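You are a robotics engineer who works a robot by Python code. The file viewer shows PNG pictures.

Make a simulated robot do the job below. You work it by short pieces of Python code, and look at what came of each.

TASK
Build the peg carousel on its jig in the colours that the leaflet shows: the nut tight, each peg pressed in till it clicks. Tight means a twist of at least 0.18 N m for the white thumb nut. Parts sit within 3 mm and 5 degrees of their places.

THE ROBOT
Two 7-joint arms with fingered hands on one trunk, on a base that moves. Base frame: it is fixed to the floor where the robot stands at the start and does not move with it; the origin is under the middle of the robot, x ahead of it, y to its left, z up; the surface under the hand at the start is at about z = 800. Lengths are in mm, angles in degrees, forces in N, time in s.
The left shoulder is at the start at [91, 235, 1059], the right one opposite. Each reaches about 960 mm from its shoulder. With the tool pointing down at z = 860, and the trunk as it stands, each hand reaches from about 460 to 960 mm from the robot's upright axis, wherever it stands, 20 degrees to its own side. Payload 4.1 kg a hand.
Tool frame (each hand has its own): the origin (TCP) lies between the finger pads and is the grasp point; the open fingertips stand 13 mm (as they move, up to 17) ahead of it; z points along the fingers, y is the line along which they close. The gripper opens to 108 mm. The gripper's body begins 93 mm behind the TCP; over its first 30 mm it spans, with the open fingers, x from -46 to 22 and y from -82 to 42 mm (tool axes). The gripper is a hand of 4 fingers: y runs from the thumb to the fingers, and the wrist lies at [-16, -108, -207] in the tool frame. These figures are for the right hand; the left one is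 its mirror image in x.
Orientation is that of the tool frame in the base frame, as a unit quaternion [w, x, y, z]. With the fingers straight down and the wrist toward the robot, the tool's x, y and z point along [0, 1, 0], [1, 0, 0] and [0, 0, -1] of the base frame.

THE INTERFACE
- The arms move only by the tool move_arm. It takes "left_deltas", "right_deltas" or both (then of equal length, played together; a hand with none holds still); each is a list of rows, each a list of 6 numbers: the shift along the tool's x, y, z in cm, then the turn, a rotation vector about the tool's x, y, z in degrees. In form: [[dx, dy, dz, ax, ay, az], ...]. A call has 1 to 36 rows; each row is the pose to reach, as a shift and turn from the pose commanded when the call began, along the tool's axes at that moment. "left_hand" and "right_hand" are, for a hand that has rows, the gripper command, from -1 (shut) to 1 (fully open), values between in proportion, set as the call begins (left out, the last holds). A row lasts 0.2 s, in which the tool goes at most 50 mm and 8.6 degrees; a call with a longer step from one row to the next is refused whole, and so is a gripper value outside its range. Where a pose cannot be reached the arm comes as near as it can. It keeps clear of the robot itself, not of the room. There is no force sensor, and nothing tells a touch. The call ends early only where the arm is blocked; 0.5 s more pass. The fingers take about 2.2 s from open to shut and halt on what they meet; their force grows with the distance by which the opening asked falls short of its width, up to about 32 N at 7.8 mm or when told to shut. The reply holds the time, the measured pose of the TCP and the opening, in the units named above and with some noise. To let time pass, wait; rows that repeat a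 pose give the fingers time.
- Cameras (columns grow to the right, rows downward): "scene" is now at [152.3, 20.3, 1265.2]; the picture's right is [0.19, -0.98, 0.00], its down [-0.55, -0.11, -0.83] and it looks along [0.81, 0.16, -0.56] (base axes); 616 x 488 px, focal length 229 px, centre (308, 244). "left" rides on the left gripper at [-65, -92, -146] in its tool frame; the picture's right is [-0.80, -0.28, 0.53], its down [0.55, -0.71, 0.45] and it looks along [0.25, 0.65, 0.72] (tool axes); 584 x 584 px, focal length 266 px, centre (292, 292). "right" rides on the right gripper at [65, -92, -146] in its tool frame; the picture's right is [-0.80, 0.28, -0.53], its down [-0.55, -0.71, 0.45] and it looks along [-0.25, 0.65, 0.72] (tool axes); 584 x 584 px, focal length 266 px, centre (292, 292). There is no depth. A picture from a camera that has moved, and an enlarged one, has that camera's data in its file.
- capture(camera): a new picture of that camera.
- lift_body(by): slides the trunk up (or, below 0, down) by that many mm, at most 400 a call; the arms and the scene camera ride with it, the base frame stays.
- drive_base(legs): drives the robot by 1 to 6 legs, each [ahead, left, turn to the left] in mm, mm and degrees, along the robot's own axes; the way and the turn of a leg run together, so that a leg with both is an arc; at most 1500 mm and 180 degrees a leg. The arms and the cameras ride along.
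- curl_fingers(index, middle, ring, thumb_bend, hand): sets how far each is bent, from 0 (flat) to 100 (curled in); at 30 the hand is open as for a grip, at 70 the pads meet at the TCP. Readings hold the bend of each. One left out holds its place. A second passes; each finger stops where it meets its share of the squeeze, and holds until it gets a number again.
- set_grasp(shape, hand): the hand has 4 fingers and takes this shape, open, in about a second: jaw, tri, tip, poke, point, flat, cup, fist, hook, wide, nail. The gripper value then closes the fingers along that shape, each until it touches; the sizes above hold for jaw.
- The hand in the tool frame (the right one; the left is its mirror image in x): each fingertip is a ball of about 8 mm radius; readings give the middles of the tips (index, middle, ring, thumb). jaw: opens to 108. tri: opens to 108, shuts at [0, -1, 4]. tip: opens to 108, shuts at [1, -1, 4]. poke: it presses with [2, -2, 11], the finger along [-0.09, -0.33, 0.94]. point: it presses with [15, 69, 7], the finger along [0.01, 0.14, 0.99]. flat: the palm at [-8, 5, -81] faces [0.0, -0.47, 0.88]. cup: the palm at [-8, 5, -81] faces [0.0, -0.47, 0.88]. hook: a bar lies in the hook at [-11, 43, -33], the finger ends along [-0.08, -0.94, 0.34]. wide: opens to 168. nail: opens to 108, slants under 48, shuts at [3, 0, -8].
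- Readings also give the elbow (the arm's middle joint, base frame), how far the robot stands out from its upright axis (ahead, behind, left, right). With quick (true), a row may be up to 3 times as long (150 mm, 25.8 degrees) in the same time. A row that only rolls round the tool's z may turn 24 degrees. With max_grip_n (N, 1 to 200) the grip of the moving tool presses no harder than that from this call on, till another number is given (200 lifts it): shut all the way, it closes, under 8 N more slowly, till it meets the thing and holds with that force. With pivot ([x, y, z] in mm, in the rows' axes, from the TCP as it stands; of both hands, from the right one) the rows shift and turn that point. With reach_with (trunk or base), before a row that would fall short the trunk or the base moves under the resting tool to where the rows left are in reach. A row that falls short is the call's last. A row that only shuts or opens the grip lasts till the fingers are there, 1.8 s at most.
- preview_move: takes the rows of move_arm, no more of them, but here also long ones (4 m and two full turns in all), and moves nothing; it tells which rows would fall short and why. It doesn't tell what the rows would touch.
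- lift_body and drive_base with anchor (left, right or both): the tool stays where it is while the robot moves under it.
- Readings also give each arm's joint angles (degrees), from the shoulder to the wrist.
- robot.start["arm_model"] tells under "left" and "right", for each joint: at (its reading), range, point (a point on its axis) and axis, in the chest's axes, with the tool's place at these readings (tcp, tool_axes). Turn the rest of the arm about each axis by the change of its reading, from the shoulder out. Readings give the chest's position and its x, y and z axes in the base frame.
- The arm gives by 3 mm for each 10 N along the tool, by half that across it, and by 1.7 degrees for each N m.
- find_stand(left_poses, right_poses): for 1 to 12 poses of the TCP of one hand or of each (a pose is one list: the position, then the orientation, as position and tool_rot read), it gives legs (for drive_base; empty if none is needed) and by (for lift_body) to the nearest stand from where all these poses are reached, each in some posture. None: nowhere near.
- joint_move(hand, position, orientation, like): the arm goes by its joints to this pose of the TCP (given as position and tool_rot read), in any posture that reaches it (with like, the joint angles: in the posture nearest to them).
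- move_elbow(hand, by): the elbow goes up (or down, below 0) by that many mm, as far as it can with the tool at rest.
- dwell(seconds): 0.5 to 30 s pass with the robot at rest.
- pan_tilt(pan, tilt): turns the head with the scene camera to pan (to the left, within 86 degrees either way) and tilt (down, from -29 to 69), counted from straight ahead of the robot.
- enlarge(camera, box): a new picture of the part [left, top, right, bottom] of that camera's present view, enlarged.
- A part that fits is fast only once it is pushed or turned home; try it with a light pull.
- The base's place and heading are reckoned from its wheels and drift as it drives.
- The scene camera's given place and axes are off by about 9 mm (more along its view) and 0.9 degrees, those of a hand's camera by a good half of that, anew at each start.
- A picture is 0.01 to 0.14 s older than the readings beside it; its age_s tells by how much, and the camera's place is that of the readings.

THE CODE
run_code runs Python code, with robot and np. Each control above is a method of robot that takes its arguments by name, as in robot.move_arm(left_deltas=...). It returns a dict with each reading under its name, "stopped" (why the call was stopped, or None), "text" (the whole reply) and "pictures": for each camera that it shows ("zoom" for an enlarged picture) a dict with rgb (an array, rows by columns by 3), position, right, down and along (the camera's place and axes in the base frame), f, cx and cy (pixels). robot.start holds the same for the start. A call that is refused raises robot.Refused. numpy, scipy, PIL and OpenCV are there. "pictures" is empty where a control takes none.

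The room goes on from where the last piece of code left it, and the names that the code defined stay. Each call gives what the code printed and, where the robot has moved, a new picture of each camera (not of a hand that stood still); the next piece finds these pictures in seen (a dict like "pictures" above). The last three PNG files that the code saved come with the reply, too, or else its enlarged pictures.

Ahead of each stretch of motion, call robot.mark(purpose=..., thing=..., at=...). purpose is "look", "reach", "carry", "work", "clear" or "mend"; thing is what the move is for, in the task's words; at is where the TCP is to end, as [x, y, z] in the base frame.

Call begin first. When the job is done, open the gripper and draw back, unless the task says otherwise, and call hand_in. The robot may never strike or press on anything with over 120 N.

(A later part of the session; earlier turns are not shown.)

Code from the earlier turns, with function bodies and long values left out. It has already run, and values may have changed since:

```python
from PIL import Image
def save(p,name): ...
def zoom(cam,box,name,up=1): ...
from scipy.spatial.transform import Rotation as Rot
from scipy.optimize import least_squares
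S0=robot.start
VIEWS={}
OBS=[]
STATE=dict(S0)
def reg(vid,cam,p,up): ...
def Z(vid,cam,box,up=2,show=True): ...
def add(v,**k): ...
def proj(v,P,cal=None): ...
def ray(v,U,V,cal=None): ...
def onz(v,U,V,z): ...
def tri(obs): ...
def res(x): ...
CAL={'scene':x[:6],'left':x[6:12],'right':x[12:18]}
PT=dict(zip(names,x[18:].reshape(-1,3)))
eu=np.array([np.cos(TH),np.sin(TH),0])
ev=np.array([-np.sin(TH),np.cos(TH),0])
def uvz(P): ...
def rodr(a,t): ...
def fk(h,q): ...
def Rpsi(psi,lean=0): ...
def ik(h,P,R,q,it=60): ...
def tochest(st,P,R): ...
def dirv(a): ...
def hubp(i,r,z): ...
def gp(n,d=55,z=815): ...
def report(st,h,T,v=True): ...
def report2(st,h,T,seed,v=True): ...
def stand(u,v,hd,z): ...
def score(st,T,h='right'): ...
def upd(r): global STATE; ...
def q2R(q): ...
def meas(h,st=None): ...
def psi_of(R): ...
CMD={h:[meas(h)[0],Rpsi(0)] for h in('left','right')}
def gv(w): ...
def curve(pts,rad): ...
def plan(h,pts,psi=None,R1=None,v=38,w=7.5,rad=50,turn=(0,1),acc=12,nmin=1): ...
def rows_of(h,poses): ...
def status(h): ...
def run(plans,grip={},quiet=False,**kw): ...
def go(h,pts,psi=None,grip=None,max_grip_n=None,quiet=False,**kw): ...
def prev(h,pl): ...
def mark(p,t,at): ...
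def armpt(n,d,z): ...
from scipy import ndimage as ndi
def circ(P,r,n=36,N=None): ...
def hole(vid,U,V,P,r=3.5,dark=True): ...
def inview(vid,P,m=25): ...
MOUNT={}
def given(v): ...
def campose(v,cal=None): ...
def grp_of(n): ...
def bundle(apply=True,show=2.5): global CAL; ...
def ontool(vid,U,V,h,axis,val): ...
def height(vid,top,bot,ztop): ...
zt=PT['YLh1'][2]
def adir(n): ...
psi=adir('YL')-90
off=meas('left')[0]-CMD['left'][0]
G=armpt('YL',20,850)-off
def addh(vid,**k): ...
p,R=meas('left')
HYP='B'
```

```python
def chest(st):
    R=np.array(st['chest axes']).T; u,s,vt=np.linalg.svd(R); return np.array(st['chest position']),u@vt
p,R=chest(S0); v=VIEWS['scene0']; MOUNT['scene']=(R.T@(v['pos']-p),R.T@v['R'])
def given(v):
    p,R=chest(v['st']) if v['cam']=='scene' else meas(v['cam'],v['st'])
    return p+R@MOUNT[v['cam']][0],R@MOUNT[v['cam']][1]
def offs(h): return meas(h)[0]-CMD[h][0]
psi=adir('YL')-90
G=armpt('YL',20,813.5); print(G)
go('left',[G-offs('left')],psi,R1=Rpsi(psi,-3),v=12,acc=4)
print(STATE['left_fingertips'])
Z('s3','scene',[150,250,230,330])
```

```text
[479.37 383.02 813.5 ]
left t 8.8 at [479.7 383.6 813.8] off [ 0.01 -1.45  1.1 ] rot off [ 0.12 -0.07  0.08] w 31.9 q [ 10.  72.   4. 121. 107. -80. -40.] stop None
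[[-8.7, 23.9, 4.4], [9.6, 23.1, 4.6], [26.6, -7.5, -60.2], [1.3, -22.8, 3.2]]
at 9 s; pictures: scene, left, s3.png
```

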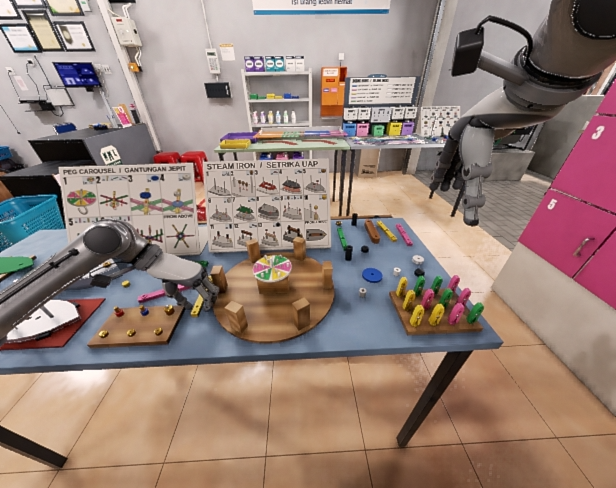

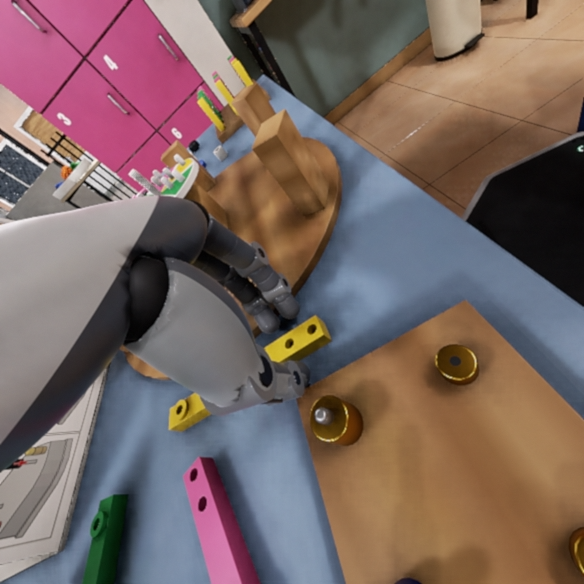

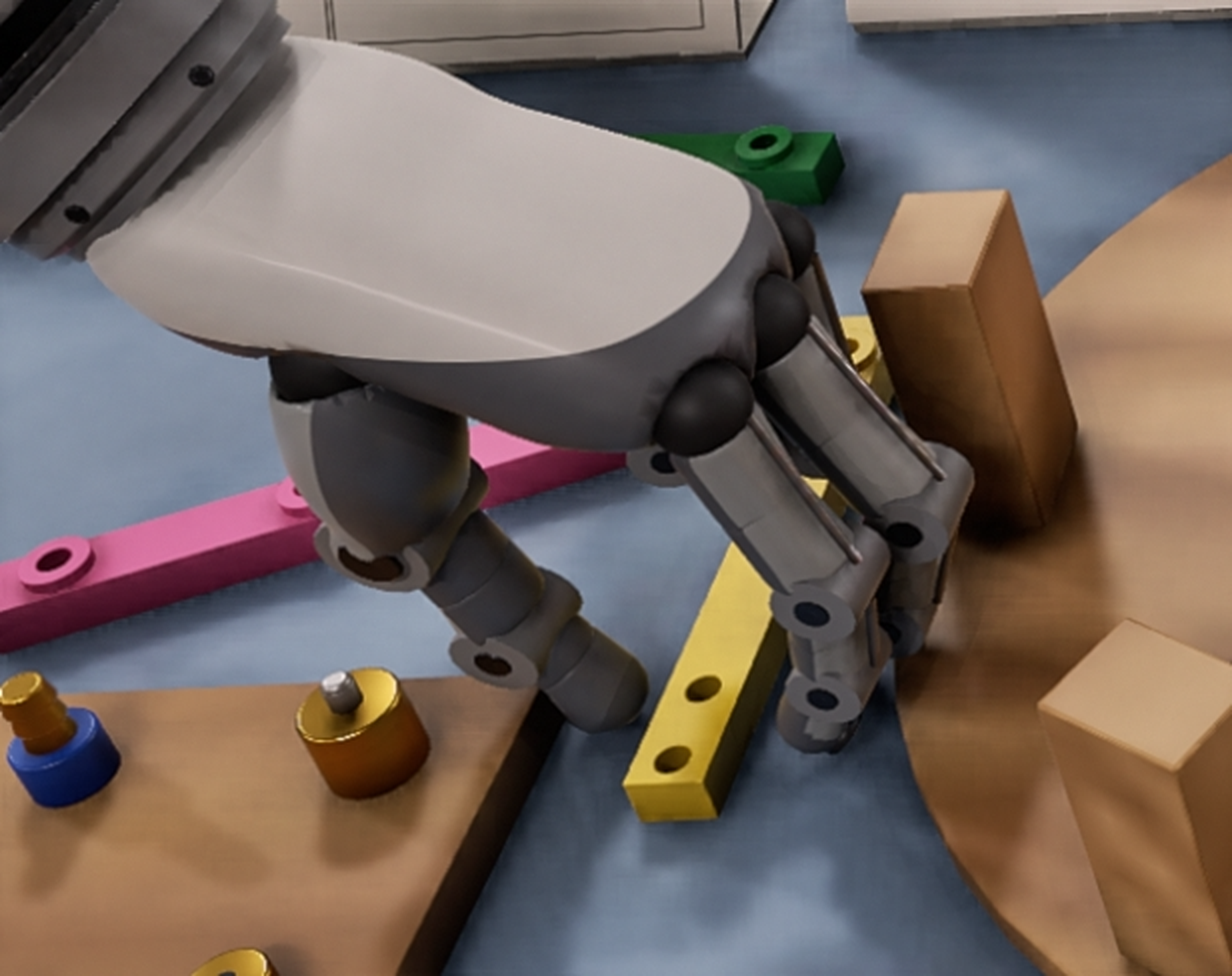

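```python
Z('l3_a','left',[230,275,370,415])
Z('l3_b','left',[70,420,234,584],show=False)
def auto(vid,names,tol=12):
    for n in names:
        if inview(vid,PT[n]):
            q=proj(vid,PT[n]); c,r,e=hole(vid,*q,PT[n]); ok=e<0.03 and 3.0<r<3.8 and np.hypot(*(c-q))<tol
            print(vid,n,c,'pred err',c-q,round(r,2),round(e,3),'' if ok else 'REJECT')
            if ok: add(vid,**{n:c})
auto('l3_a',['YLh1','YLh2']); auto('l3_b',['PLh1','PLh2','GLs2']); auto('s3',['YLh1','YLh2','PLs2','GLs2'])
p,R=meas('left'); print(R.T@(VIEWS['l3_a']['pos']-p))
bundle(True,3.5)
for t in STATE['left_fingertips']: print(p+R@t,proj('l3_a',p+R@t),proj('s3',p+R@t))
# tip middles as seen in both cameras
```

```text
l3_a YLh1 [683.43 453.53] pred err [-8.62 17.96] 3.54 0.015 REJECT
l3_a YLh2 [494.13 572.52] pred err [-9.7  18.49] 3.54 0.015 REJECT
l3_b PLh1 [880.71 390.87] pred err [-12.44  23.64] 3.54 0.011 REJECT
l3_b PLh2 [943.06 598.76] pred err [-13.22  26.69] 3.55 0.009 REJECT
l3_b GLs2 [188.56 742.  ] pred err [-14.23  24.59] 3.37 0.015 REJECT
s3 YLh1 [672.62 759.53] pred err [ 0.11 -5.45] 3.51 0.01 
s3 YLh2 [703.39 688.93] pred err [ 0.46 -5.54] 3.5 0.015 
s3 PLs2 [ 53.72 560.05] pred err [ 0.01 -4.94] 3.33 0.014 
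s3 GLs2 [763.35 142.15] pred err [ 1.25 -4.46] 3.3 0.02 
[ -67.24  -91.71 -147.65]
B cost 95.1 n 194
[[-3.75 -9.96 -8.   -0.72 -0.37  0.65  1.53  1.27  1.02  0.05  0.15  0.11]
 [ 1.03  1.26  3.46  0.21  0.25 -0.08  0.72  0.88  0.87  0.1   0.09  0.13]
 [ 4.19  1.85  3.7  -0.37 -0.02 -0.03  1.4   1.37  1.24  0.13  0.11  0.14]]
{'s': np.float64(818.71), 'h': np.float64(815.63), 'post': np.float64(885.13), 'pin': np.float64(895.25)}
   s_jig b0b [-6.04  1.61]
   s_jig b0d [3.42 0.91]
   s_jig b2c [-6.86 -1.52]
   s3 YLh1 [-0.2   3.94]
   s3 YLh2 [-0.42  4.13]
   s3 GLs2 [-0.72  3.46]
[477.2  358.11 810.6 ] [520.29 322.12] [815.29 725.72]
[494.75 363.38 810.39] [359.06 438.38] [838.18 657.98]
[502.79 400.33 873.59] [-355.86  601.76] [616.23 395.98]
[475.4  405.83 809.45] [583.41 864.2 ] [607.2  702.87]
at 9 s; pictures: l3_a.png
```

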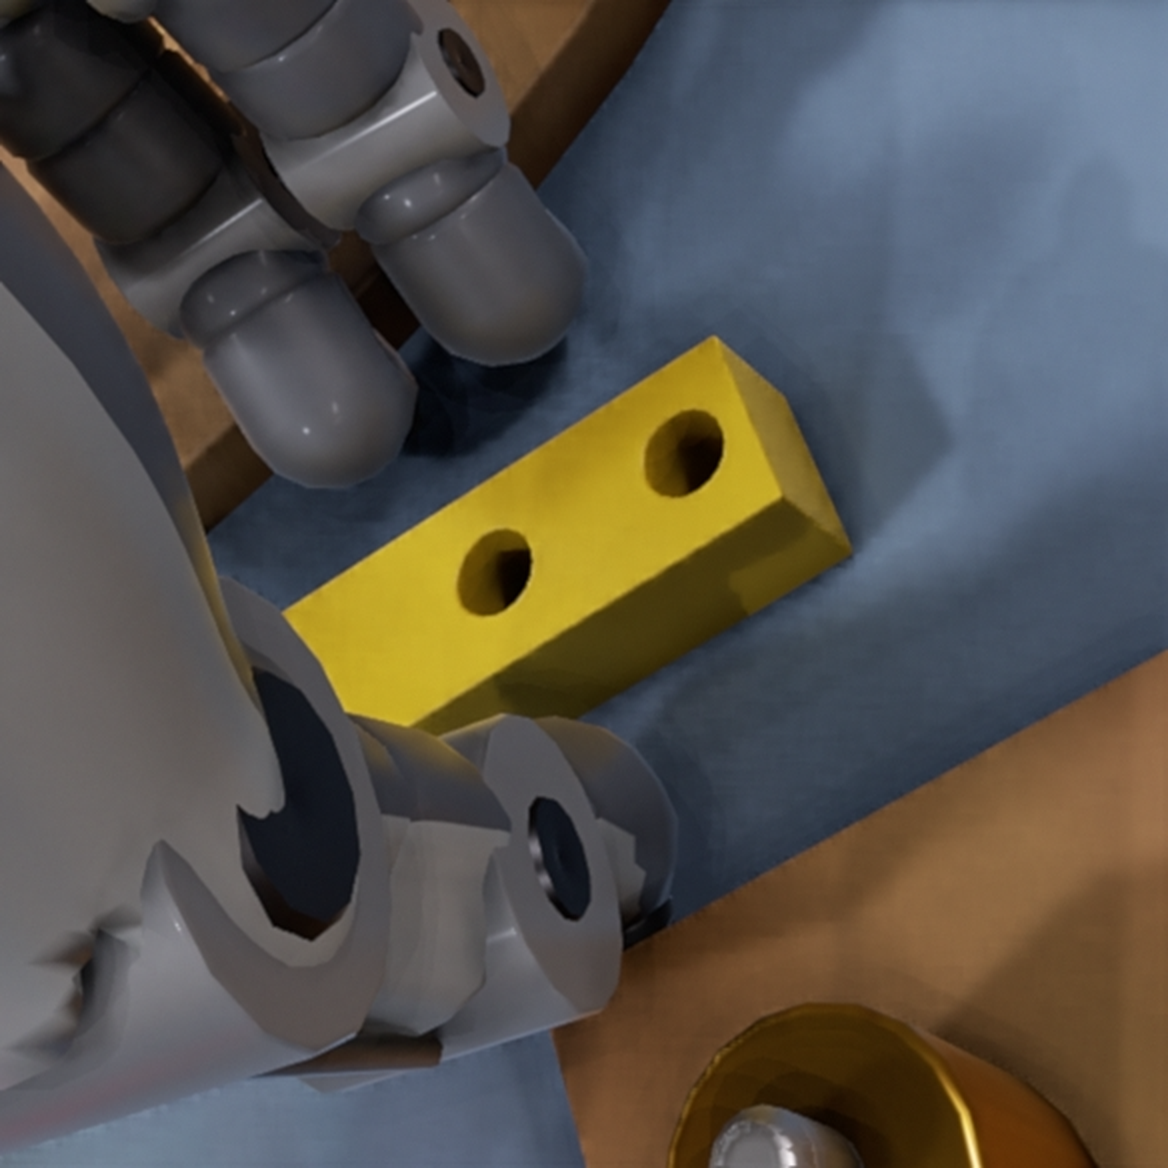

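```python
add('l3_a',YLh1=(683.43,453.53),YLh2=(494.13,572.52)); add('l3_b',PLh1=(880.71,390.87),PLh2=(943.06,598.76),GLs2=(188.56,742))
def given(v):
    if HYP=='A': return v['pos'],v['R']
    p,R=chest(v['st']) if v['cam']=='scene' else meas(v['cam'],v['st'])
    return p+R@MOUNT[v['cam']][0],R@MOUNT[v['cam']][1]
def stn(v): return (v['cam'],v['st']['clock'])
DEV={}
def campose(v,cal=None,dev=None):
    e=(cal or CAL)[v['cam']]; p,R=given(v); d=(DEV if dev is None else dev).get(stn(v))
    if d is not None: p=p+d[:3]; R=Rot.from_rotvec(np.radians(d[3:])).as_matrix()@R
    return p+R@e[:3], R@Rot.from_rotvec(np.radians(e[3:6])).as_matrix()
def projc(v,cR,P):
    q=(np.asarray(P,float)-cR[0])@cR[1]
    return np.stack([v['cx']+v['f']*q[...,0]/q[...,2],v['cy']+v['f']*q[...,1]/q[...,2]],-1)
def bundle(apply=True,show=2.5,sp=0.15,sr=0.03,loose=(),extra=None):
    global CAL,DEV
    cnt={}
    for o in OBS: cnt[o[1]]=cnt.get(o[1],0)+1
    names=sorted(n for n in cnt if cnt[n]>=2 or (grp_of(n) and n in PT)); idx={n:i for i,n in enumerate(names)}
    X0=np.array([PT[n] if n in PT else tri([(o[0],o[2],o[3]) for o in OBS if o[1]==n]) for n in names])
    byv={}
    for o in OBS:
        if o[1] in idx: byv.setdefault(o[0],[]).append(o)
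    byv={v:(np.array([idx[o[1]] for o in L]),np.array([o[2:] for o in L],float),np.array([0.6 if grp_of(o[1]) in('h','s') else 1.3 for o in L])) for v,L in byv.items()}
    sts=sorted({stn(VIEWS[v]) for v in byv}); ns=len(sts); k0=18+6*ns
    sg=np.array([[3,3,3,.3,.3,.3] if s in loose else [sp]*3+[sr]*3 for s in sts]).ravel()
    G={}
    for n in names:
        if grp_of(n): G.setdefault(grp_of(n),[]).append(idx[n])
    def un(x): return {'scene':x[:6],'left':x[6:12],'right':x[12:18]},dict(zip(sts,x[18:k0].reshape(-1,6))),x[k0:].reshape(-1,3)
    cache={}
    def res(x):
        cal,dev,P=un(x); r=[]
        for v,(i,uv,s) in byv.items():
            V=VIEWS[v]; key=(v,cal[V['cam']].tobytes(),dev[stn(V)].tobytes())
            if key not in cache: cache[key]=campose(V,cal,dev)
            r.append(((projc(V,cache[key],P[i])-uv)/s[:,None]).ravel())
        r+=[x[:6]/[5,5,8,.55,.55,.55],x[6:12]/[3,3,4,.3,.3,.3],x[12:18]/[3,3,4,.3,.3,.3],x[18:k0]/sg]
        for g in G.values(): r.append((P[g,2]-P[g,2].mean())/0.12)
        if extra: r.append(extra(dict(zip(names,P))))
        return np.concatenate(r)
    sol=least_squares(res,np.r_[CAL['scene'],CAL['left'],CAL['right'],np.zeros(6*ns),X0.ravel()],loss='soft_l1',f_scale=2); x=sol.x
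    sd=np.sqrt(np.diag(np.linalg.pinv(sol.jac.T@sol.jac))); cal,dev,P=un(x)
    print(HYP,'cost',round(sol.cost,1),'n',len(sol.fun)-len(x)); print(np.c_[x[:18].reshape(3,6),sd[:18].reshape(3,6)])
    print({g:float(round(P[G[g],2].mean(),2)) for g in G})
    for s in sts: print('  ',s,dev[s])
    for v,(i,uv,s) in byv.items():
        e=projc(VIEWS[v],campose(VIEWS[v],cal,dev),P[i])-uv
        for k in np.where(np.hypot(*e.T)>show)[0]: print('  ',v,names[i[k]],e[k])
    if apply: CAL=cal; DEV=dev; PT.update(dict(zip(names,P)))
OBS[:]=[o for o in OBS if not(o[0]=='s_jig' and o[1] in('b0b','b2c'))]
for HYP in 'AB':
    bundle(False,4); bundle(False,4,loose=[('left',0.0),('right',0.0),('scene',0.0)])
for n in ('s_jig','s1_hand','s3'): print(VIEWS[n]['pos'],VIEWS[n]['R'][:,2].tolist(),VIEWS[n]['st']['chest position'],VIEWS[n]['st']['chest axes'])
for n in ('l_l','l1_a','l2_a','l3_a'):
    v=VIEWS[n]; p,R=meas('left',v['st']); print(n,R.T@(v['pos']-p),np.degrees(Rot.from_matrix(R.T@v['R']@MOUNT['left'][1].T).as_rotvec()))
```

```text
A cost 59.2 n 200
[[ -7.37 -11.67  -4.2   -0.62  -0.5    0.64   1.52   1.98   1.61   0.05   0.16   0.11]
 [ -0.55   2.64   3.8    0.16   0.11  -0.13   1.27   1.12   1.66   0.1    0.1    0.13]
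 [  0.13  -1.91   3.13  -0.23  -0.13  -0.06   1.55   1.55   2.01   0.12   0.11   0.14]]
{'s': 823.31, 'h': 820.19, 'post': 888.8, 'pin': 899.13}
   ('left', 0.0) [-0.02 -0.    0.09  0.01 -0.    0.  ]
   ('left', 5.1) [-0.34 -0.08 -0.55  0.01  0.09 -0.08]
   ('left', 6.9) [ 0.17 -0.04 -0.11 -0.01  0.01 -0.  ]
   ('left', 8.8) [ 0.09  0.12  0.61  0.   -0.05  0.09]
   ('right', 0.0) [ 0.01  0.   -0.   -0.    0.   -0.  ]
   ('scene', 0.0) [-0.01  0.01  0.01  0.    0.    0.  ]
   ('scene', 8.8) [ 0.01 -0.01 -0.   -0.   -0.   -0.  ]
A cost 48.6 n 200
[[ -3.73 -10.65 -10.83  -0.6   -0.51   0.64   2.29   2.55   2.75   0.1    0.19   0.15]
 [  1.44   2.24   2.55   0.14   0.14  -0.15   1.98   1.99   2.38   0.13   0.12   0.15]
 [  2.96   0.44   0.56  -0.12  -0.06  -0.04   2.71   2.43   2.92   0.23   0.22   0.23]]
{'s': 821.02, 'h': 817.91, 'post': 887.29, 'pin': 897.9}
   ('left', 0.0) [-0.59  0.57  4.01  0.09 -0.06 -0.  ]
   ('left', 5.1) [-0.44 -0.13 -0.05 -0.01  0.04 -0.07]
   ('left', 6.9) [ 0.19 -0.01 -0.14 -0.    0.01 -0.  ]
   ('left', 8.8) [ 0.09  0.15  0.17  0.01 -0.04  0.08]
   ('right', 0.0) [ 0.66 -2.67  1.01 -0.02  0.14 -0.01]
   ('scene', 0.0) [ 0.    0.    0.59 -0.01  0.04  0.  ]
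   ('scene', 8.8) [0.   0.   0.01 0.   0.   0.  ]
B cost 56.0 n 200
[[-4.   -8.45 -5.06 -0.66 -0.53  0.66  1.5   2.09  1.72  0.05  0.15  0.11]
 [ 2.2   1.87  4.24  0.12  0.06 -0.05  1.35  1.17  1.81  0.1   0.1   0.13]
 [ 2.21  1.51  5.77 -0.24 -0.16 -0.04  1.6   1.55  2.18  0.12  0.11  0.14]]
{'s': 818.61, 'h': 815.52, 'post': 884.39, 'pin': 894.94}
   ('left', 0.0) [ 0.    0.   -0.01 -0.01 -0.01 -0.01]
   ('left', 5.1) [-0.08  0.12  0.01  0.03 -0.    0.03]
   ('left', 6.9) [ 0.45  0.21  0.02  0.02 -0.02  0.03]
   ('left', 8.8) [-0.21 -1.07 -0.02 -0.03  0.01 -0.05]
   ('right', 0.0) [ 0.   -0.01 -0.    0.    0.   -0.  ]
   ('scene', 0.0) [ 0.06 -0.01  0.06  0.01 -0.03 -0.01]
   ('scene', 8.8) [-0.06  0.01 -0.05 -0.01  0.03  0.01]
B cost 51.4 n 200
[[-4.71 -6.86 -4.42 -0.57 -0.53  0.63  2.28  2.56  2.73  0.1   0.18  0.15]
 [ 2.48  1.78  4.42  0.03  0.   -0.06  2.02  1.97  2.51  0.12  0.11  0.15]
 [ 0.92  0.67  3.81 -0.1  -0.08 -0.03  2.44  2.43  3.17  0.23  0.22  0.23]]
{'s': 818.56, 'h': 815.44, 'post': 884.17, 'pin': 894.84}
   ('left', 0.0) [-0.66  0.42 -0.22 -0.07 -0.13 -0.04]
   ('left', 5.1) [-0.12  0.13 -0.01  0.01  0.    0.01]
   ('left', 6.9) [ 0.46  0.21  0.01  0.02 -0.02  0.03]
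   ('left', 8.8) [-0.17 -1.04 -0.01 -0.03  0.01 -0.05]
   ('right', 0.0) [ 1.06 -1.63 -1.23  0.    0.13  0.  ]
   ('scene', 0.0) [ 0.55 -0.37  1.28  0.01  0.03 -0.  ]
   ('scene', 8.8) [-0.    0.01  0.    0.    0.    0.  ]
[ 152.3   20.3 1265.2] [0.8124234632229013, 0.160513711216323, -0.5605385490012887] [3.6, 1.6, 1043.6] [[1.0, 0.0, -0.0038], [0.0, 1.0, -0.0008], [0.0038, 0.0008, 1.0]]
[ 151.7   20.7 1264.3] [0.8126878463442804, 0.16040068647150832, -0.5601875437599121] [3.6, 1.7, 1043.7] [[1.0, 0.0, -0.0033], [0.0, 1.0, -0.0011], [0.0033, 0.0011, 1.0]]
[ 151.6   20.6 1264.3] [0.8127095849502323, 0.16043353043201264, -0.5601465994212059] [3.6, 1.5, 1043.7] [[1.0, 0.0, -0.0033], [0.0, 1.0, -0.001], [0.0033, 0.001, 1.0]]
l_l [ -64.79  -91.81 -145.86] [0. 0. 0.]
l1_a [ -66.36  -92.83 -148.32] [-0.    0.18 -0.11]
l2_a [ -66.32  -92.93 -148.29] [-0.05  0.12  0.  ]
l3_a [ -67.24  -91.71 -147.65] [-0.08  0.02  0.19]
at 9 s; pictures: none, as the robot has not moved
```

```python
HYP='B'; bundle(True,4,sp=0.6,sr=0.06)
p,R=meas('left')
for n,a,b in [('index',(500,280),(817,714)),('thumb',(570,835),(607,686))]:
    P=tri([('l3_a',*a),('s3',*b)]); print(n,P,R.T@(P-p),proj('l3_a',P),proj('s3',P))
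print(PT['YLh1'],R.T@(PT['YLh1']-p),R.T@(PT['YLh2']-p))
zt=PT['YLh1'][2]; print(height('l3_a',(783,497),(852,551),zt),height('s3',(702,783),(717,818),zt),height('l2_b',(776,270),(851,278),zt))
for a in('YL','PL','GR','YR','PR'): print(a,[round(np.linalg.norm((PT[a+i]-PT[a+j])[:2]),2) for i,j in(('h1','h2'),('h2','s1'),('s1','s2'))])
c=np.mean([PT['p%d%s'%(i,k)] for i in range(6) for k in 'io'],0); print(c,PT['stud'],[[round(np.linalg.norm((PT['p%d%s'%(i,k)]-c)[:2]),2) for i in range(6)] for k in 'io'])
```

```text
B cost 35.9 n 200
[[-4.73 -9.54 -5.76 -0.63 -0.49  0.67  1.74  2.24  2.06  0.07  0.16  0.12]
 [ 1.15  1.39  3.15  0.14  0.04 -0.04  1.49  1.3   1.95  0.11  0.1   0.13]
 [ 2.48  0.54  4.32 -0.23 -0.12 -0.03  1.86  1.74  2.32  0.13  0.13  0.15]]
{'s': 820.29, 'h': 817.18, 'post': 886.03, 'pin': 896.61}
   ('left', 0.0) [-0.03  0.07 -0.09 -0.03 -0.03 -0.01]
   ('left', 5.1) [-0.25  0.33 -0.03  0.04 -0.02  0.03]
   ('left', 6.9) [ 0.48  0.42  0.04  0.01 -0.01  0.03]
   ('left', 8.8) [-0.27 -0.95  0.01 -0.02  0.01 -0.05]
   ('right', 0.0) [ 0.07 -0.11 -0.02  0.    0.01 -0.  ]
   ('scene', 0.0) [ 0.17 -0.07  0.3   0.01 -0.01 -0.  ]
   ('scene', 8.8) [-0.15  0.13 -0.19 -0.01  0.02  0.  ]
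index [475.78 356.83 816.86] [-10.38  25.1   -1.81] [497.46 279.99] [816.63 715.06]
thumb [474.12 404.97 815.8 ] [ -0.15 -21.96  -3.11] [555.67 834.73] [604.93 690.94]
[459.85 379.33 817.2 ] [-20.29  -0.58  -3.47] [-2.22 -0.58 -3.44]
11.232799320802542 10.926885348227074 11.73230675038576
YL [np.float64(18.06), np.float64(49.16), np.float64(50.1)]
PL [np.float64(18.05), np.float64(49.13), np.float64(50.11)]
GR [np.float64(17.93), np.float64(49.03), np.float64(50.12)]
YR [np.float64(17.96), np.float64(49.12), np.float64(50.1)]
PR [np.float64(18.04), np.float64(49.14), np.float64(50.14)]
[581.84 211.06 896.61] [581.58 211.23 915.88] [[np.float64(22.98), np.float64(22.98), np.float64(23.1), np.float64(23.05), np.float64(23.26), np.float64(23.05)], [np.float64(40.95), np.float64(41.13), np.float64(40.83), np.float64(41.01), np.float64(41.11), np.float64(40.88)]]
at 9 s; pictures: none, as the robot has not moved
```

```python
go('left',[CMD['left'][0]+[0,0,-3.2]],R1=CMD['left'][1],grip=gv(23),nmin=3)
print(STATE['left_fingertips'])
def camtcp(h):
    c=robot.capture(camera=h)['pictures'][h]; p,R=meas(h); return np.array(c['position'])-R@MOUNT[h][0]
print(camtcp('left'), VIEWS['l3_a']['pos']-meas('left',VIEWS['l3_a']['st'])[1]@MOUNT['left'][0])
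Z('l4_a','left',[230,275,370,415])
```

```text
left t 10.5 at [478.  383.  812.4] off [-1.69 -2.05  2.9 ] rot off [ 0.12 -0.07  0.08] w 22.4 q [ 10.  72.   4. 121. 107. -80. -40.] stop None
[[-9.1, 18.0, 4.4], [8.6, 15.5, 3.1], [27.3, -5.6, -68.4], [-0.2, -13.7, 0.6]]
[476.53 384.29 812.98] [477.33 382.99 815.58]
at 10 s; pictures: scene, left, l4_a.png
```

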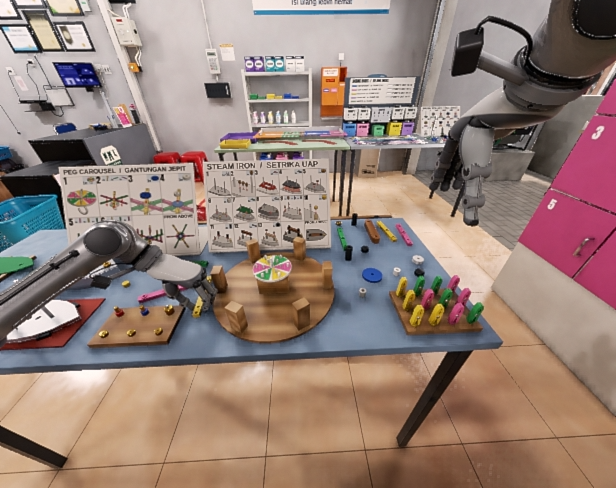

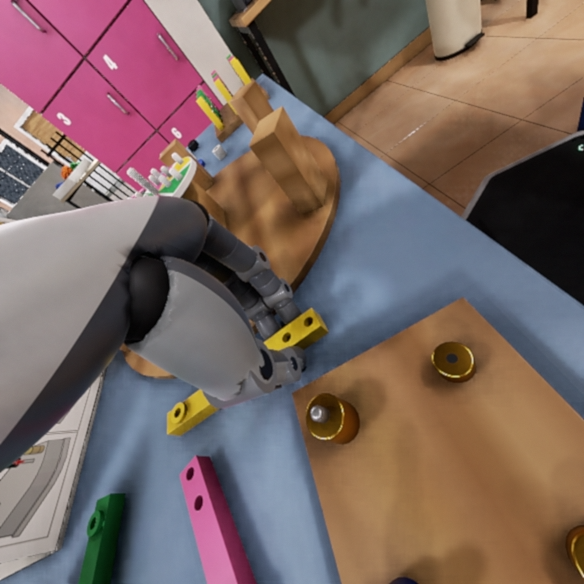

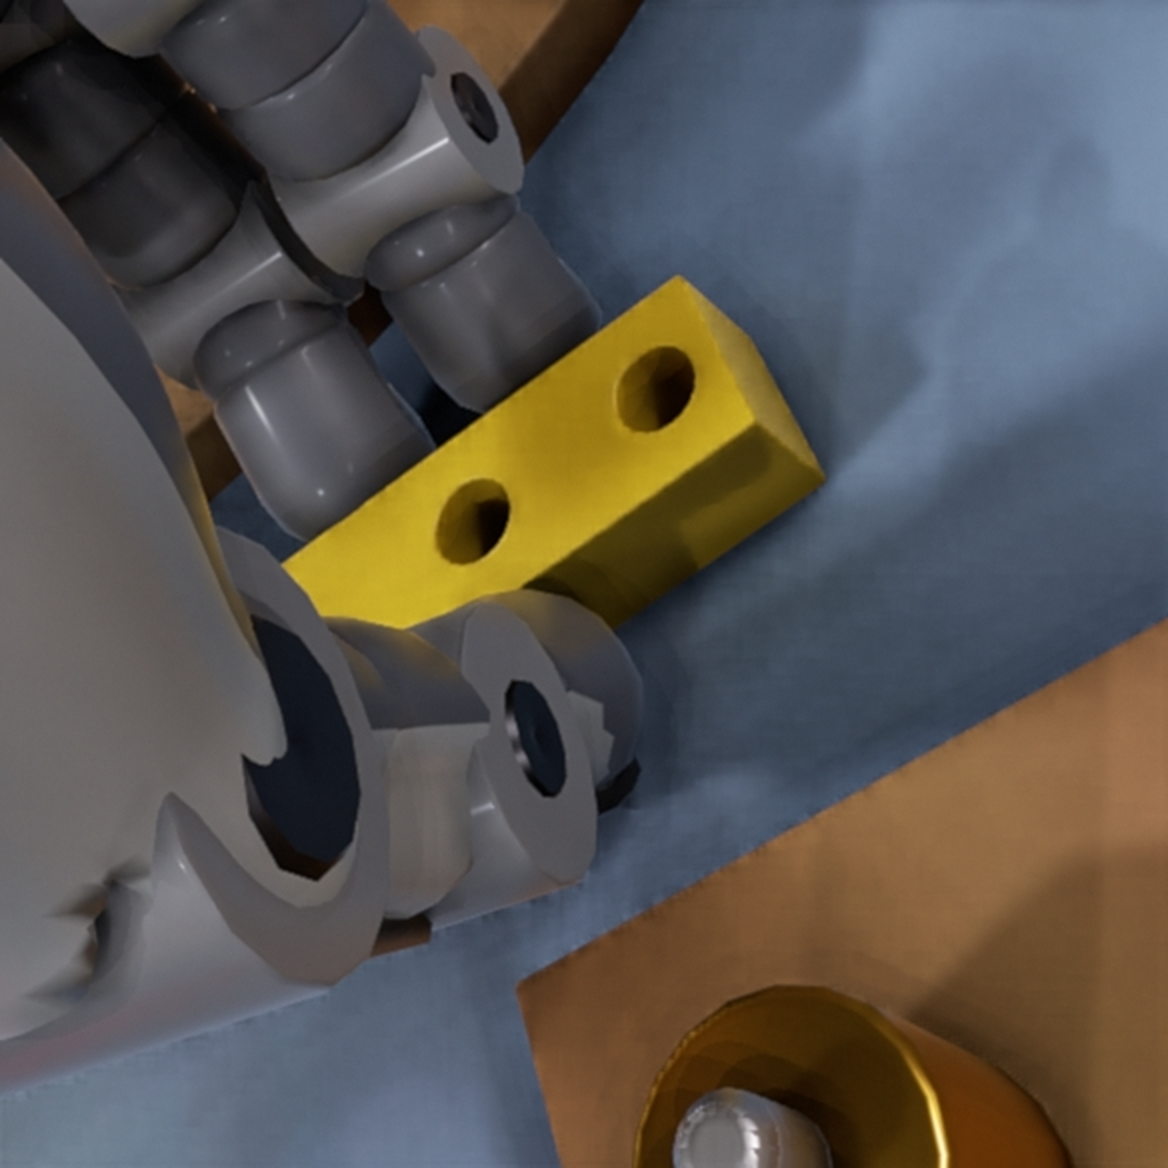

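```python
def reg(vid,cam,p,up):
    R=np.array([p['right'],p['down'],p['along']]).T
    u,s,vt=np.linalg.svd(R); R=u@vt
    VIEWS[vid]=dict(cam=cam,pos=np.array(p['position'],float),R=R,f=p['f']*up,cx=p['cx']*up,cy=p['cy']*up,rgb=p['rgb'],up=up,
        st={k:v for k,v in STATE.items() if k not in('pictures','arm_model','text')},cmd={h:[a.copy() for a in CMD[h]] for h in CMD})
def Z(vid,cam,box,up=2,show=True):
    p=robot.enlarge(camera=cam,box=[int(round(b)) for b in box])['pictures']['zoom']
    reg(vid,cam,p,up)
    if show: shw(vid)
    return VIEWS[vid]
def img(vid):
    v=VIEWS[vid]; im=Image.fromarray(v['rgb']); return np.array(im.resize((int(im.width*v['up']),int(im.height*v['up'])),Image.LANCZOS))
def shw(vid): Image.fromarray(img(vid)).save(vid+'.png')
def find(vid,n,q=None,P=None,rad=60):
    """dark blob nearest to the expected place, then the refined middle"""
    v=VIEWS[vid]; P=PT[n] if P is None else P; q=proj(vid,P) if q is None else np.array(q,float)
    g=v['rgb'].astype(np.float32).max(2); up=v['up']; E=(proj(v,circ(P,3.5,24))-proj(v,P))
    xs=np.arange(-rad,rad+1,2.); X,Y=np.meshgrid(xs,xs)
    def samp(k): return np.stack([ndi.map_coordinates(g,[(q[1]+Y+k*e[1])/up-.5,(q[0]+X+k*e[0])/up-.5],order=1,mode='nearest') for e in E])
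    sc=np.sort(samp(1.22)-samp(0.78),0)[:18].mean(0); i=np.unravel_index(sc.argmax(),sc.shape)
    return hole(vid,q[0]+X[i],q[1]+Y[i],P)
def auto(vid,names,rad=60,pr=True):
    for n in names:
        if inview(vid,PT[n]):
            q=proj(vid,PT[n]); c,r,e=find(vid,n,rad=rad); ok=e<0.035 and 2.9<r<3.8
            if pr: print(vid,n,c,'pred err',c-q,round(r,2),round(e,3),'' if ok else 'REJECT')
            if ok: add(vid,**{n:c})
def resect(vids,sr=0.08,sp=3):
    v0=VIEWS[vids[0]]; key=stn(v0); O=[o for o in OBS if o[0] in vids and o[1] in PT]
    def res(d):
        cR=campose(v0,None,{key:d}); return np.r_[np.concatenate([(projc(VIEWS[o[0]],cR,PT[o[1]])-o[2:])/0.8 for o in O]),d[:3]/sp,d[3:]/sr]
    s=least_squares(res,np.zeros(6),loss='soft_l1',f_scale=2); DEV[key]=s.x; print('dev',s.x,'rms px',np.sqrt(np.mean(s.fun[:-6]**2))*0.8,'n',len(O))
    return s.x
Z('l4_b','left',[70,420,234,584],show=False)
auto('l4_b',['PLh1','PLh2','GLs2']); d=resect(['l4_b'])
print('true tcp',meas('left')[0]+d[:3],'cmd',CMD['left'][0])
for n in('YLh1','YLh2'):
    c,r,e=find('l4_a',n); print(n,c,onz('l4_a',*c,PT[n][2])-PT[n])
Z('s4','scene',[150,250,230,330])
print(STATE['left_bend'],STATE['left_joint angles'],VIEWS['l3_a']['st']['left_joint angles'])
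```

```text
l4_b PLh1 [856.1  383.17] pred err [-1.81 -1.5 ] 3.52 0.011 
l4_b PLh2 [916.53 591.32] pred err [-1.55 -0.98] 3.53 0.009 
l4_b GLs2 [164.78 736.27] pred err [-3.68  0.82] 3.37 0.012 
dev [ 0.46  0.16 -0.6   0.   -0.   -0.04] rms px 0.09292157415257898 n 3
true tcp [478.46 383.16 811.8 ] cmd [479.69 385.05 809.5 ]
YLh1 [655.44 389.07] [-0.16 -4.44  0.  ]
YLh2 [472.29 521.31] [-0.41 -3.22  0.  ]
[63.0, 64.0, 100.0, 62.0] [9.9, 71.5, 3.7, 120.6, 106.9, -80.0, -40.5] [10.3, 71.6, 3.7, 120.6, 107.0, -80.1, -40.2]
at 10 s; pictures: s4.png
```

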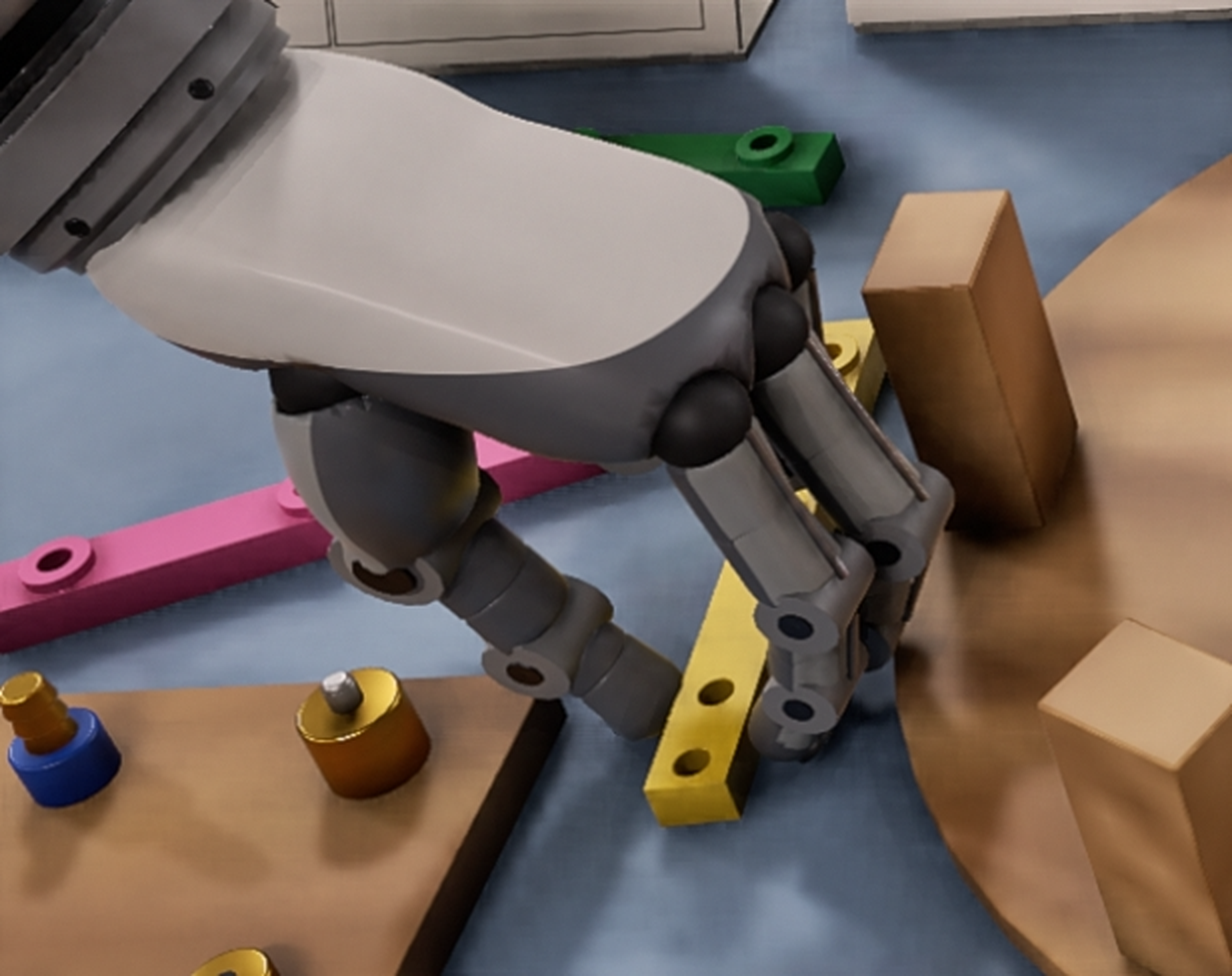

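```python
def hold(h,grip,n=1,**kw):
    r=upd(robot.move_arm(**{h+'_deltas':[[0]*6]*n,h+'_hand':grip},**kw)); status(h); print(STATE[h+'_fingertips'],STATE[h+'_bend']); return r
hold('left',-1,max_grip_n=20)
Z('l5_a','left',[230,275,370,415],show=False)
mark('carry','yellow arm',hubp(1,43,912))
p=CMD['left'][0]
go('left',[p+[0,0,25]+6*ev,p+[0,0,112]+6*ev],R1=CMD['left'][1],v=30,acc=8)
Z('l6_a','left',[150,280,350,480])
Z('s6','scene',[140,215,250,315])
```

```text
left t 11.4 at [479.2 385.1 812.1] off [-0.49  0.05  2.6 ] rot off [ 0.23 -0.05  0.19] w 16.8 q [ 10.  72.   4. 121. 107. -80. -40.] stop None
[[-8.9, 14.5, 4.0], [8.9, 13.7, 3.3], [26.7, -5.6, -70.0], [-0.4, -11.7, 1.6]] [65.0, 66.0, 100.0, 64.0]
left t 13.5 at [477.9 388.1 924. ] off [-0.37 -2.78  2.5 ] rot off [ 0.12 -0.07 -0.03] w 16.2 q [ 18.  79.  10. 118. 118. -86. -35.] stop None
at 13 s; pictures: scene, left, l6_a.png, s6.png
```

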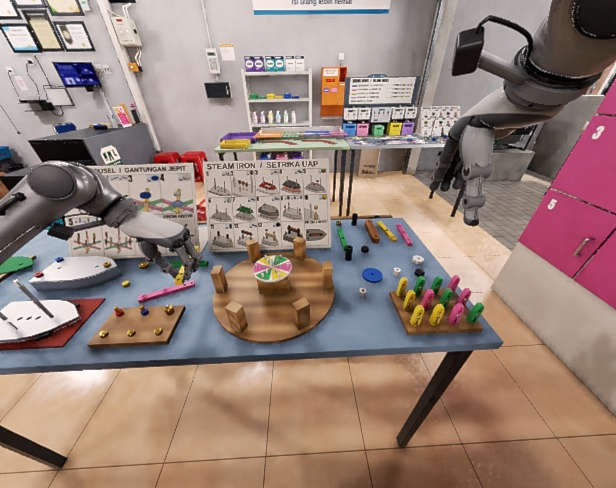

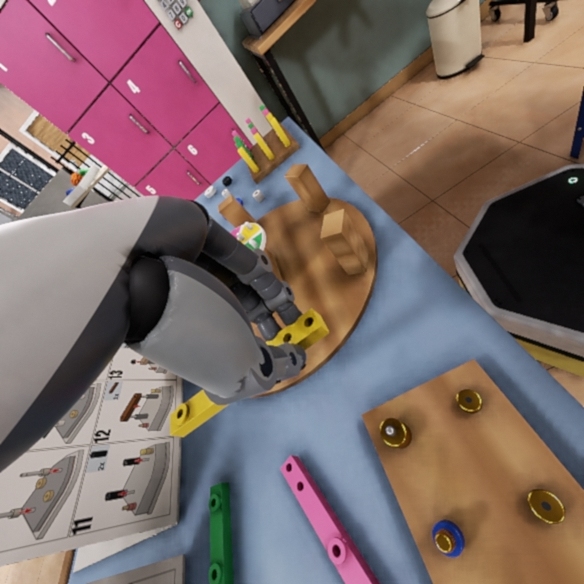

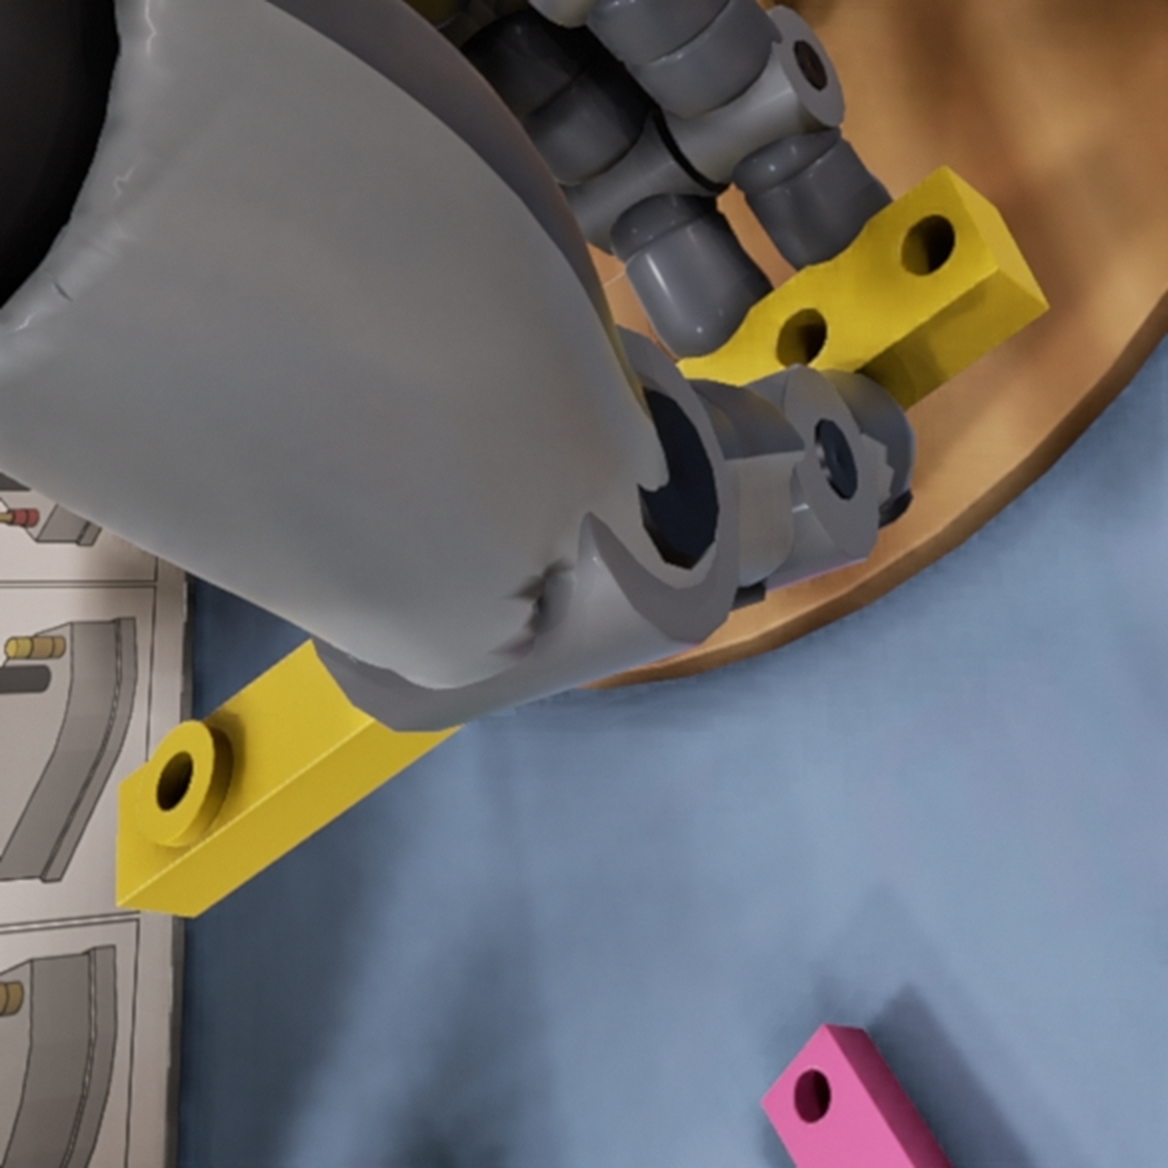

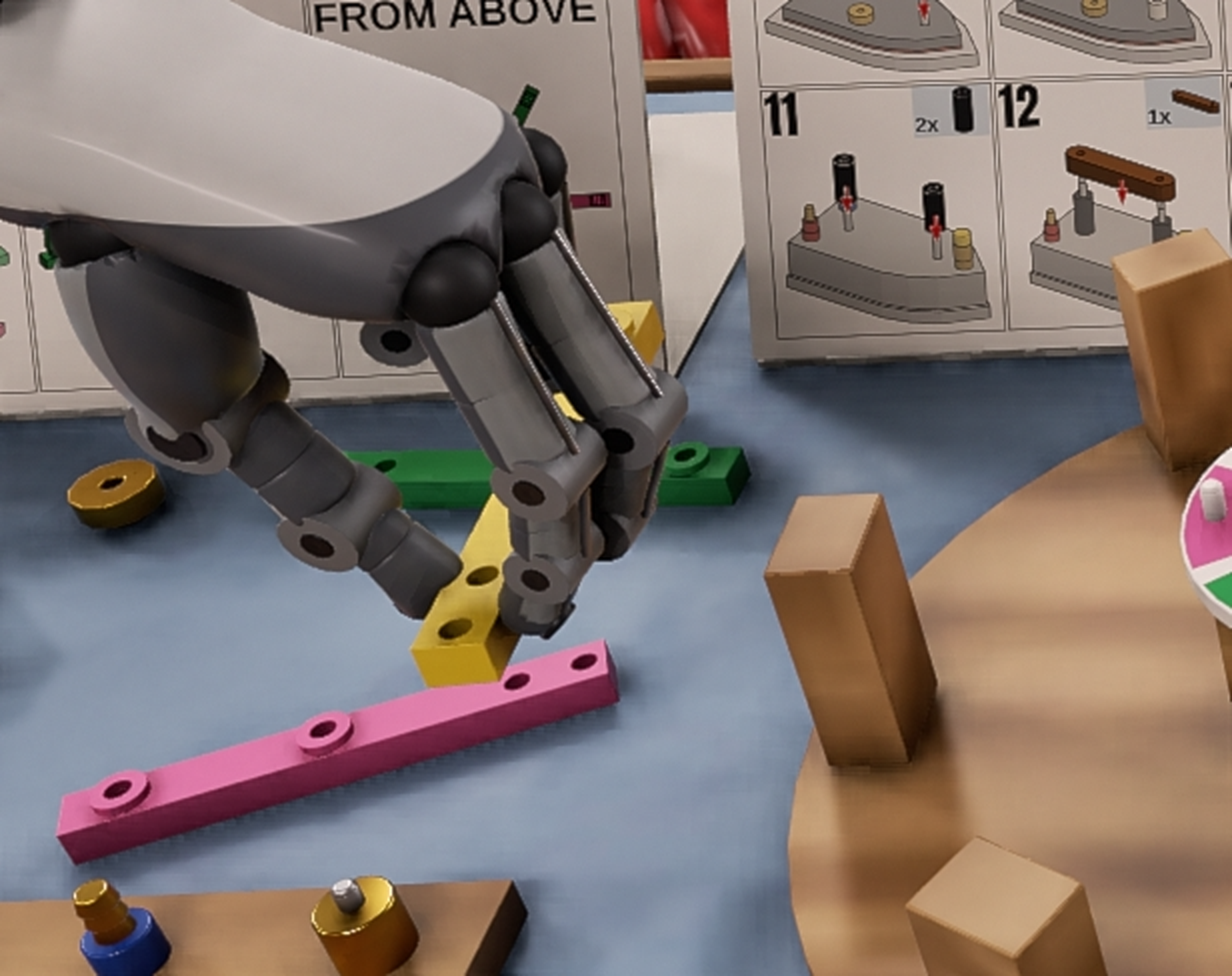

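```python
TT=11.5
AMOD=dict(h1=(0,0,0),h2=(18,0,0),s1=(67,0,3),s2=(117,0,3),nL=(-6,8,0),nR=(-6,-8,0),fL=(132,8,0),fR=(132,-8,0),nLb=(-6,8,-TT),nRb=(-6,-8,-TT),fLb=(132,8,-TT),fRb=(132,-8,-TT))
def pnp(obs,p0,R0,mod=None,prior=(20,20),pr=True,sig=None):
    """obs: (view, model point, U, V) -> pose of the model in the world"""
    mod=mod or AMOD; cams={o[0]:campose(VIEWS[o[0]]) for o in obs}
    def un(x): return p0+x[:3],R0@Rot.from_rotvec(np.radians(x[3:])).as_matrix()
    def res(x):
        p,R=un(x); return np.r_[np.concatenate([(projc(VIEWS[v],cams[v],p+R@np.array(mod[n],float))-[U,V])/((0.7 if n[0] in 'hs' else 1.5)*(sig or {}).get(v,1)) for v,n,U,V in obs]),x[:3]/prior[0],x[3:]/prior[1]]
    s=least_squares(res,np.zeros(6),loss='soft_l1',f_scale=2); p,R=un(s.x)
    if pr: print('res',{(v[:3],n):tuple(np.round(projc(VIEWS[v],cams[v],p+R@np.array(mod[n],float))-[U,V],1).tolist()) for v,n,U,V in obs},'sd',np.sqrt(np.diag(np.linalg.inv(s.jac.T@s.jac))))
    return p,R
def truetool(h,v):
    if isinstance(v,str): v=VIEWS[v]
    p,R=meas(h,v['st']); d=DEV.get((h,v['st']['clock']))
    if d is None: return p,R
    Rd=Rot.from_rotvec(np.radians(d[3:])).as_matrix(); c=p+R@MOUNT[h][0]+d[:3]; R=Rd@R
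    return c-R@MOUNT[h][0],R
def Rz(a): return Rot.from_euler('z',a,degrees=True).as_matrix()
def eul(R): return Rot.from_matrix(R).as_euler('ZYX',degrees=True)
Z('l6_b','left',[190,440,354,584],show=False)
for k in [('scene',8.8),('scene',0.0)]: print(DEV[k])
auto('l6_b',['PLh1','PLh2','PLs1','GLs2','GLs1']); auto('l6_a',['PLh1']); resect(['l6_a','l6_b'])
auto('s6',['PLh1','PLh2','PLs1','PLs2','GLs2']); resect(['s6'],sr=0.03,sp=1)
p,R=truetool('left','l6_a'); print(p,CMD['left'][0])
P=p+[0,0,5]
ob=[('l6_a','h1',*hole('l6_a',928,245,P-20*eu)[0]),('l6_a','s2',*hole('l6_a',174,781,P+97*eu)[0]),('l6_a','nR',946,166),('l6_a','nL',997,265),('l6_a','nLb',1049,306),('l6_a','fL',118,906),('l6_a','fR',119,787),('l6_a','fLb',193,916)]
os_=[('s6','h1',*hole('s6',456,628,P-20*eu)[0]),('s6','h2',*hole('s6',482,575,P)[0]),('s6','nL',412,650),('s6','nR',490,648),('s6','nLb',427,686),('s6','fR',652,301)]
for o in (ob,ob+os_):
    pa,Ra=pnp(o,P-20*eu,Rz(14)); print(pa,eul(Ra),'in tool',R.T@(pa-p))
```

```text
[-0.15  0.13 -0.19 -0.01  0.02  0.  ]
[ 0.17 -0.07  0.3   0.01 -0.01 -0.  ]
l6_b PLh1 [705.47 339.41] pred err [ -5.14 -13.19] 3.45 0.009 
l6_b PLh2 [785.09 472.62] pred err [ -5.5  -14.02] 3.46 0.009 
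l6_b PLs1 [1042.92  932.87] pred err [ -6.72 -16.45] 3.42 0.003 
l6_b GLs2 [167.03 589.91] pred err [ -5.17 -12.33] 3.35 0.009 
l6_b GLs1 [ 173.87 1101.33] pred err [ -6.24 -13.99] 3.38 0.01 
l6_a PLh1 [ 812.05 1095.95] pred err [ -4.21 -10.7 ] 3.44 0.008 
dev [ 0.17  1.39 -1.21 -0.01  0.02  0.02] rms px 0.10094516965034213 n 6
s6 PLh1 [584.29 662.06] pred err [ 0.79 -1.58] 3.41 0.019 
s6 PLh2 [517.21 681.81] pred err [ 0.96 -1.53] 3.39 0.027 
s6 PLs1 [323.2  729.53] pred err [ 0.83 -1.5 ] 3.31 0.018 
s6 PLs2 [117.86 789.23] pred err [ 0.77 -2.  ] 3.29 0.016 
s6 GLs2 [685.38 455.2 ] pred err [ 0.56 -1.44] 3.37 0.032 
dev [-0.32  0.09 -0.25 -0.    0.    0.  ] rms px 0.13122954388778 n 5
[478.05 389.48 922.78] [478.27 390.88 921.5 ]
res {('l6_', 'h1'): (-0.3, -0.2), ('l6_', 's2'): (2.0, -0.3), ('l6_', 'nR'): (-2.0, -2.7), ('l6_', 'nL'): (2.0, 1.8), ('l6_', 'nLb'): (0.1, 1.4), ('l6_', 'fL'): (-2.7, 2.0), ('l6_', 'fR'): (-2.3, -3.2), ('l6_', 'fLb'): (-0.3, 1.9)} sd [0.52 0.69 1.07 0.72 0.38 0.3 ]
[459.32 381.4  927.87] [18.24  0.81  0.09] in tool [-20.13   3.51  -4.95]
res {('l6_', 'h1'): (-0.3, -0.3), ('l6_', 's2'): (1.7, -0.2), ('l6_', 'nR'): (-1.7, -3.0), ('l6_', 'nL'): (1.8, 1.7), ('l6_', 'nLb'): (0.6, 1.8), ('l6_', 'fL'): (-3.1, 2.1), ('l6_', 'fR'): (-1.9, -3.2), ('l6_', 'fLb'): (-0.5, 2.4), ('s6', 'h1'): (0.9, 0.0), ('s6', 'h2'): (0.5, 0.2), ('s6', 'nL'): (-2.6, 0.1), ('s6', 'nR'): (-5.7, -4.2), ('s6', 'nLb'): (-0.7, 1.9), ('s6', 'fR'): (0.9, -0.3)} sd [0.07 0.08 0.11 0.62 0.07 0.06]
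[459.07 381.71 928.36] [18.12  0.98  0.42] in tool [-20.29   3.18  -5.46]
at 13 s; pictures: 069_zoom.png
```

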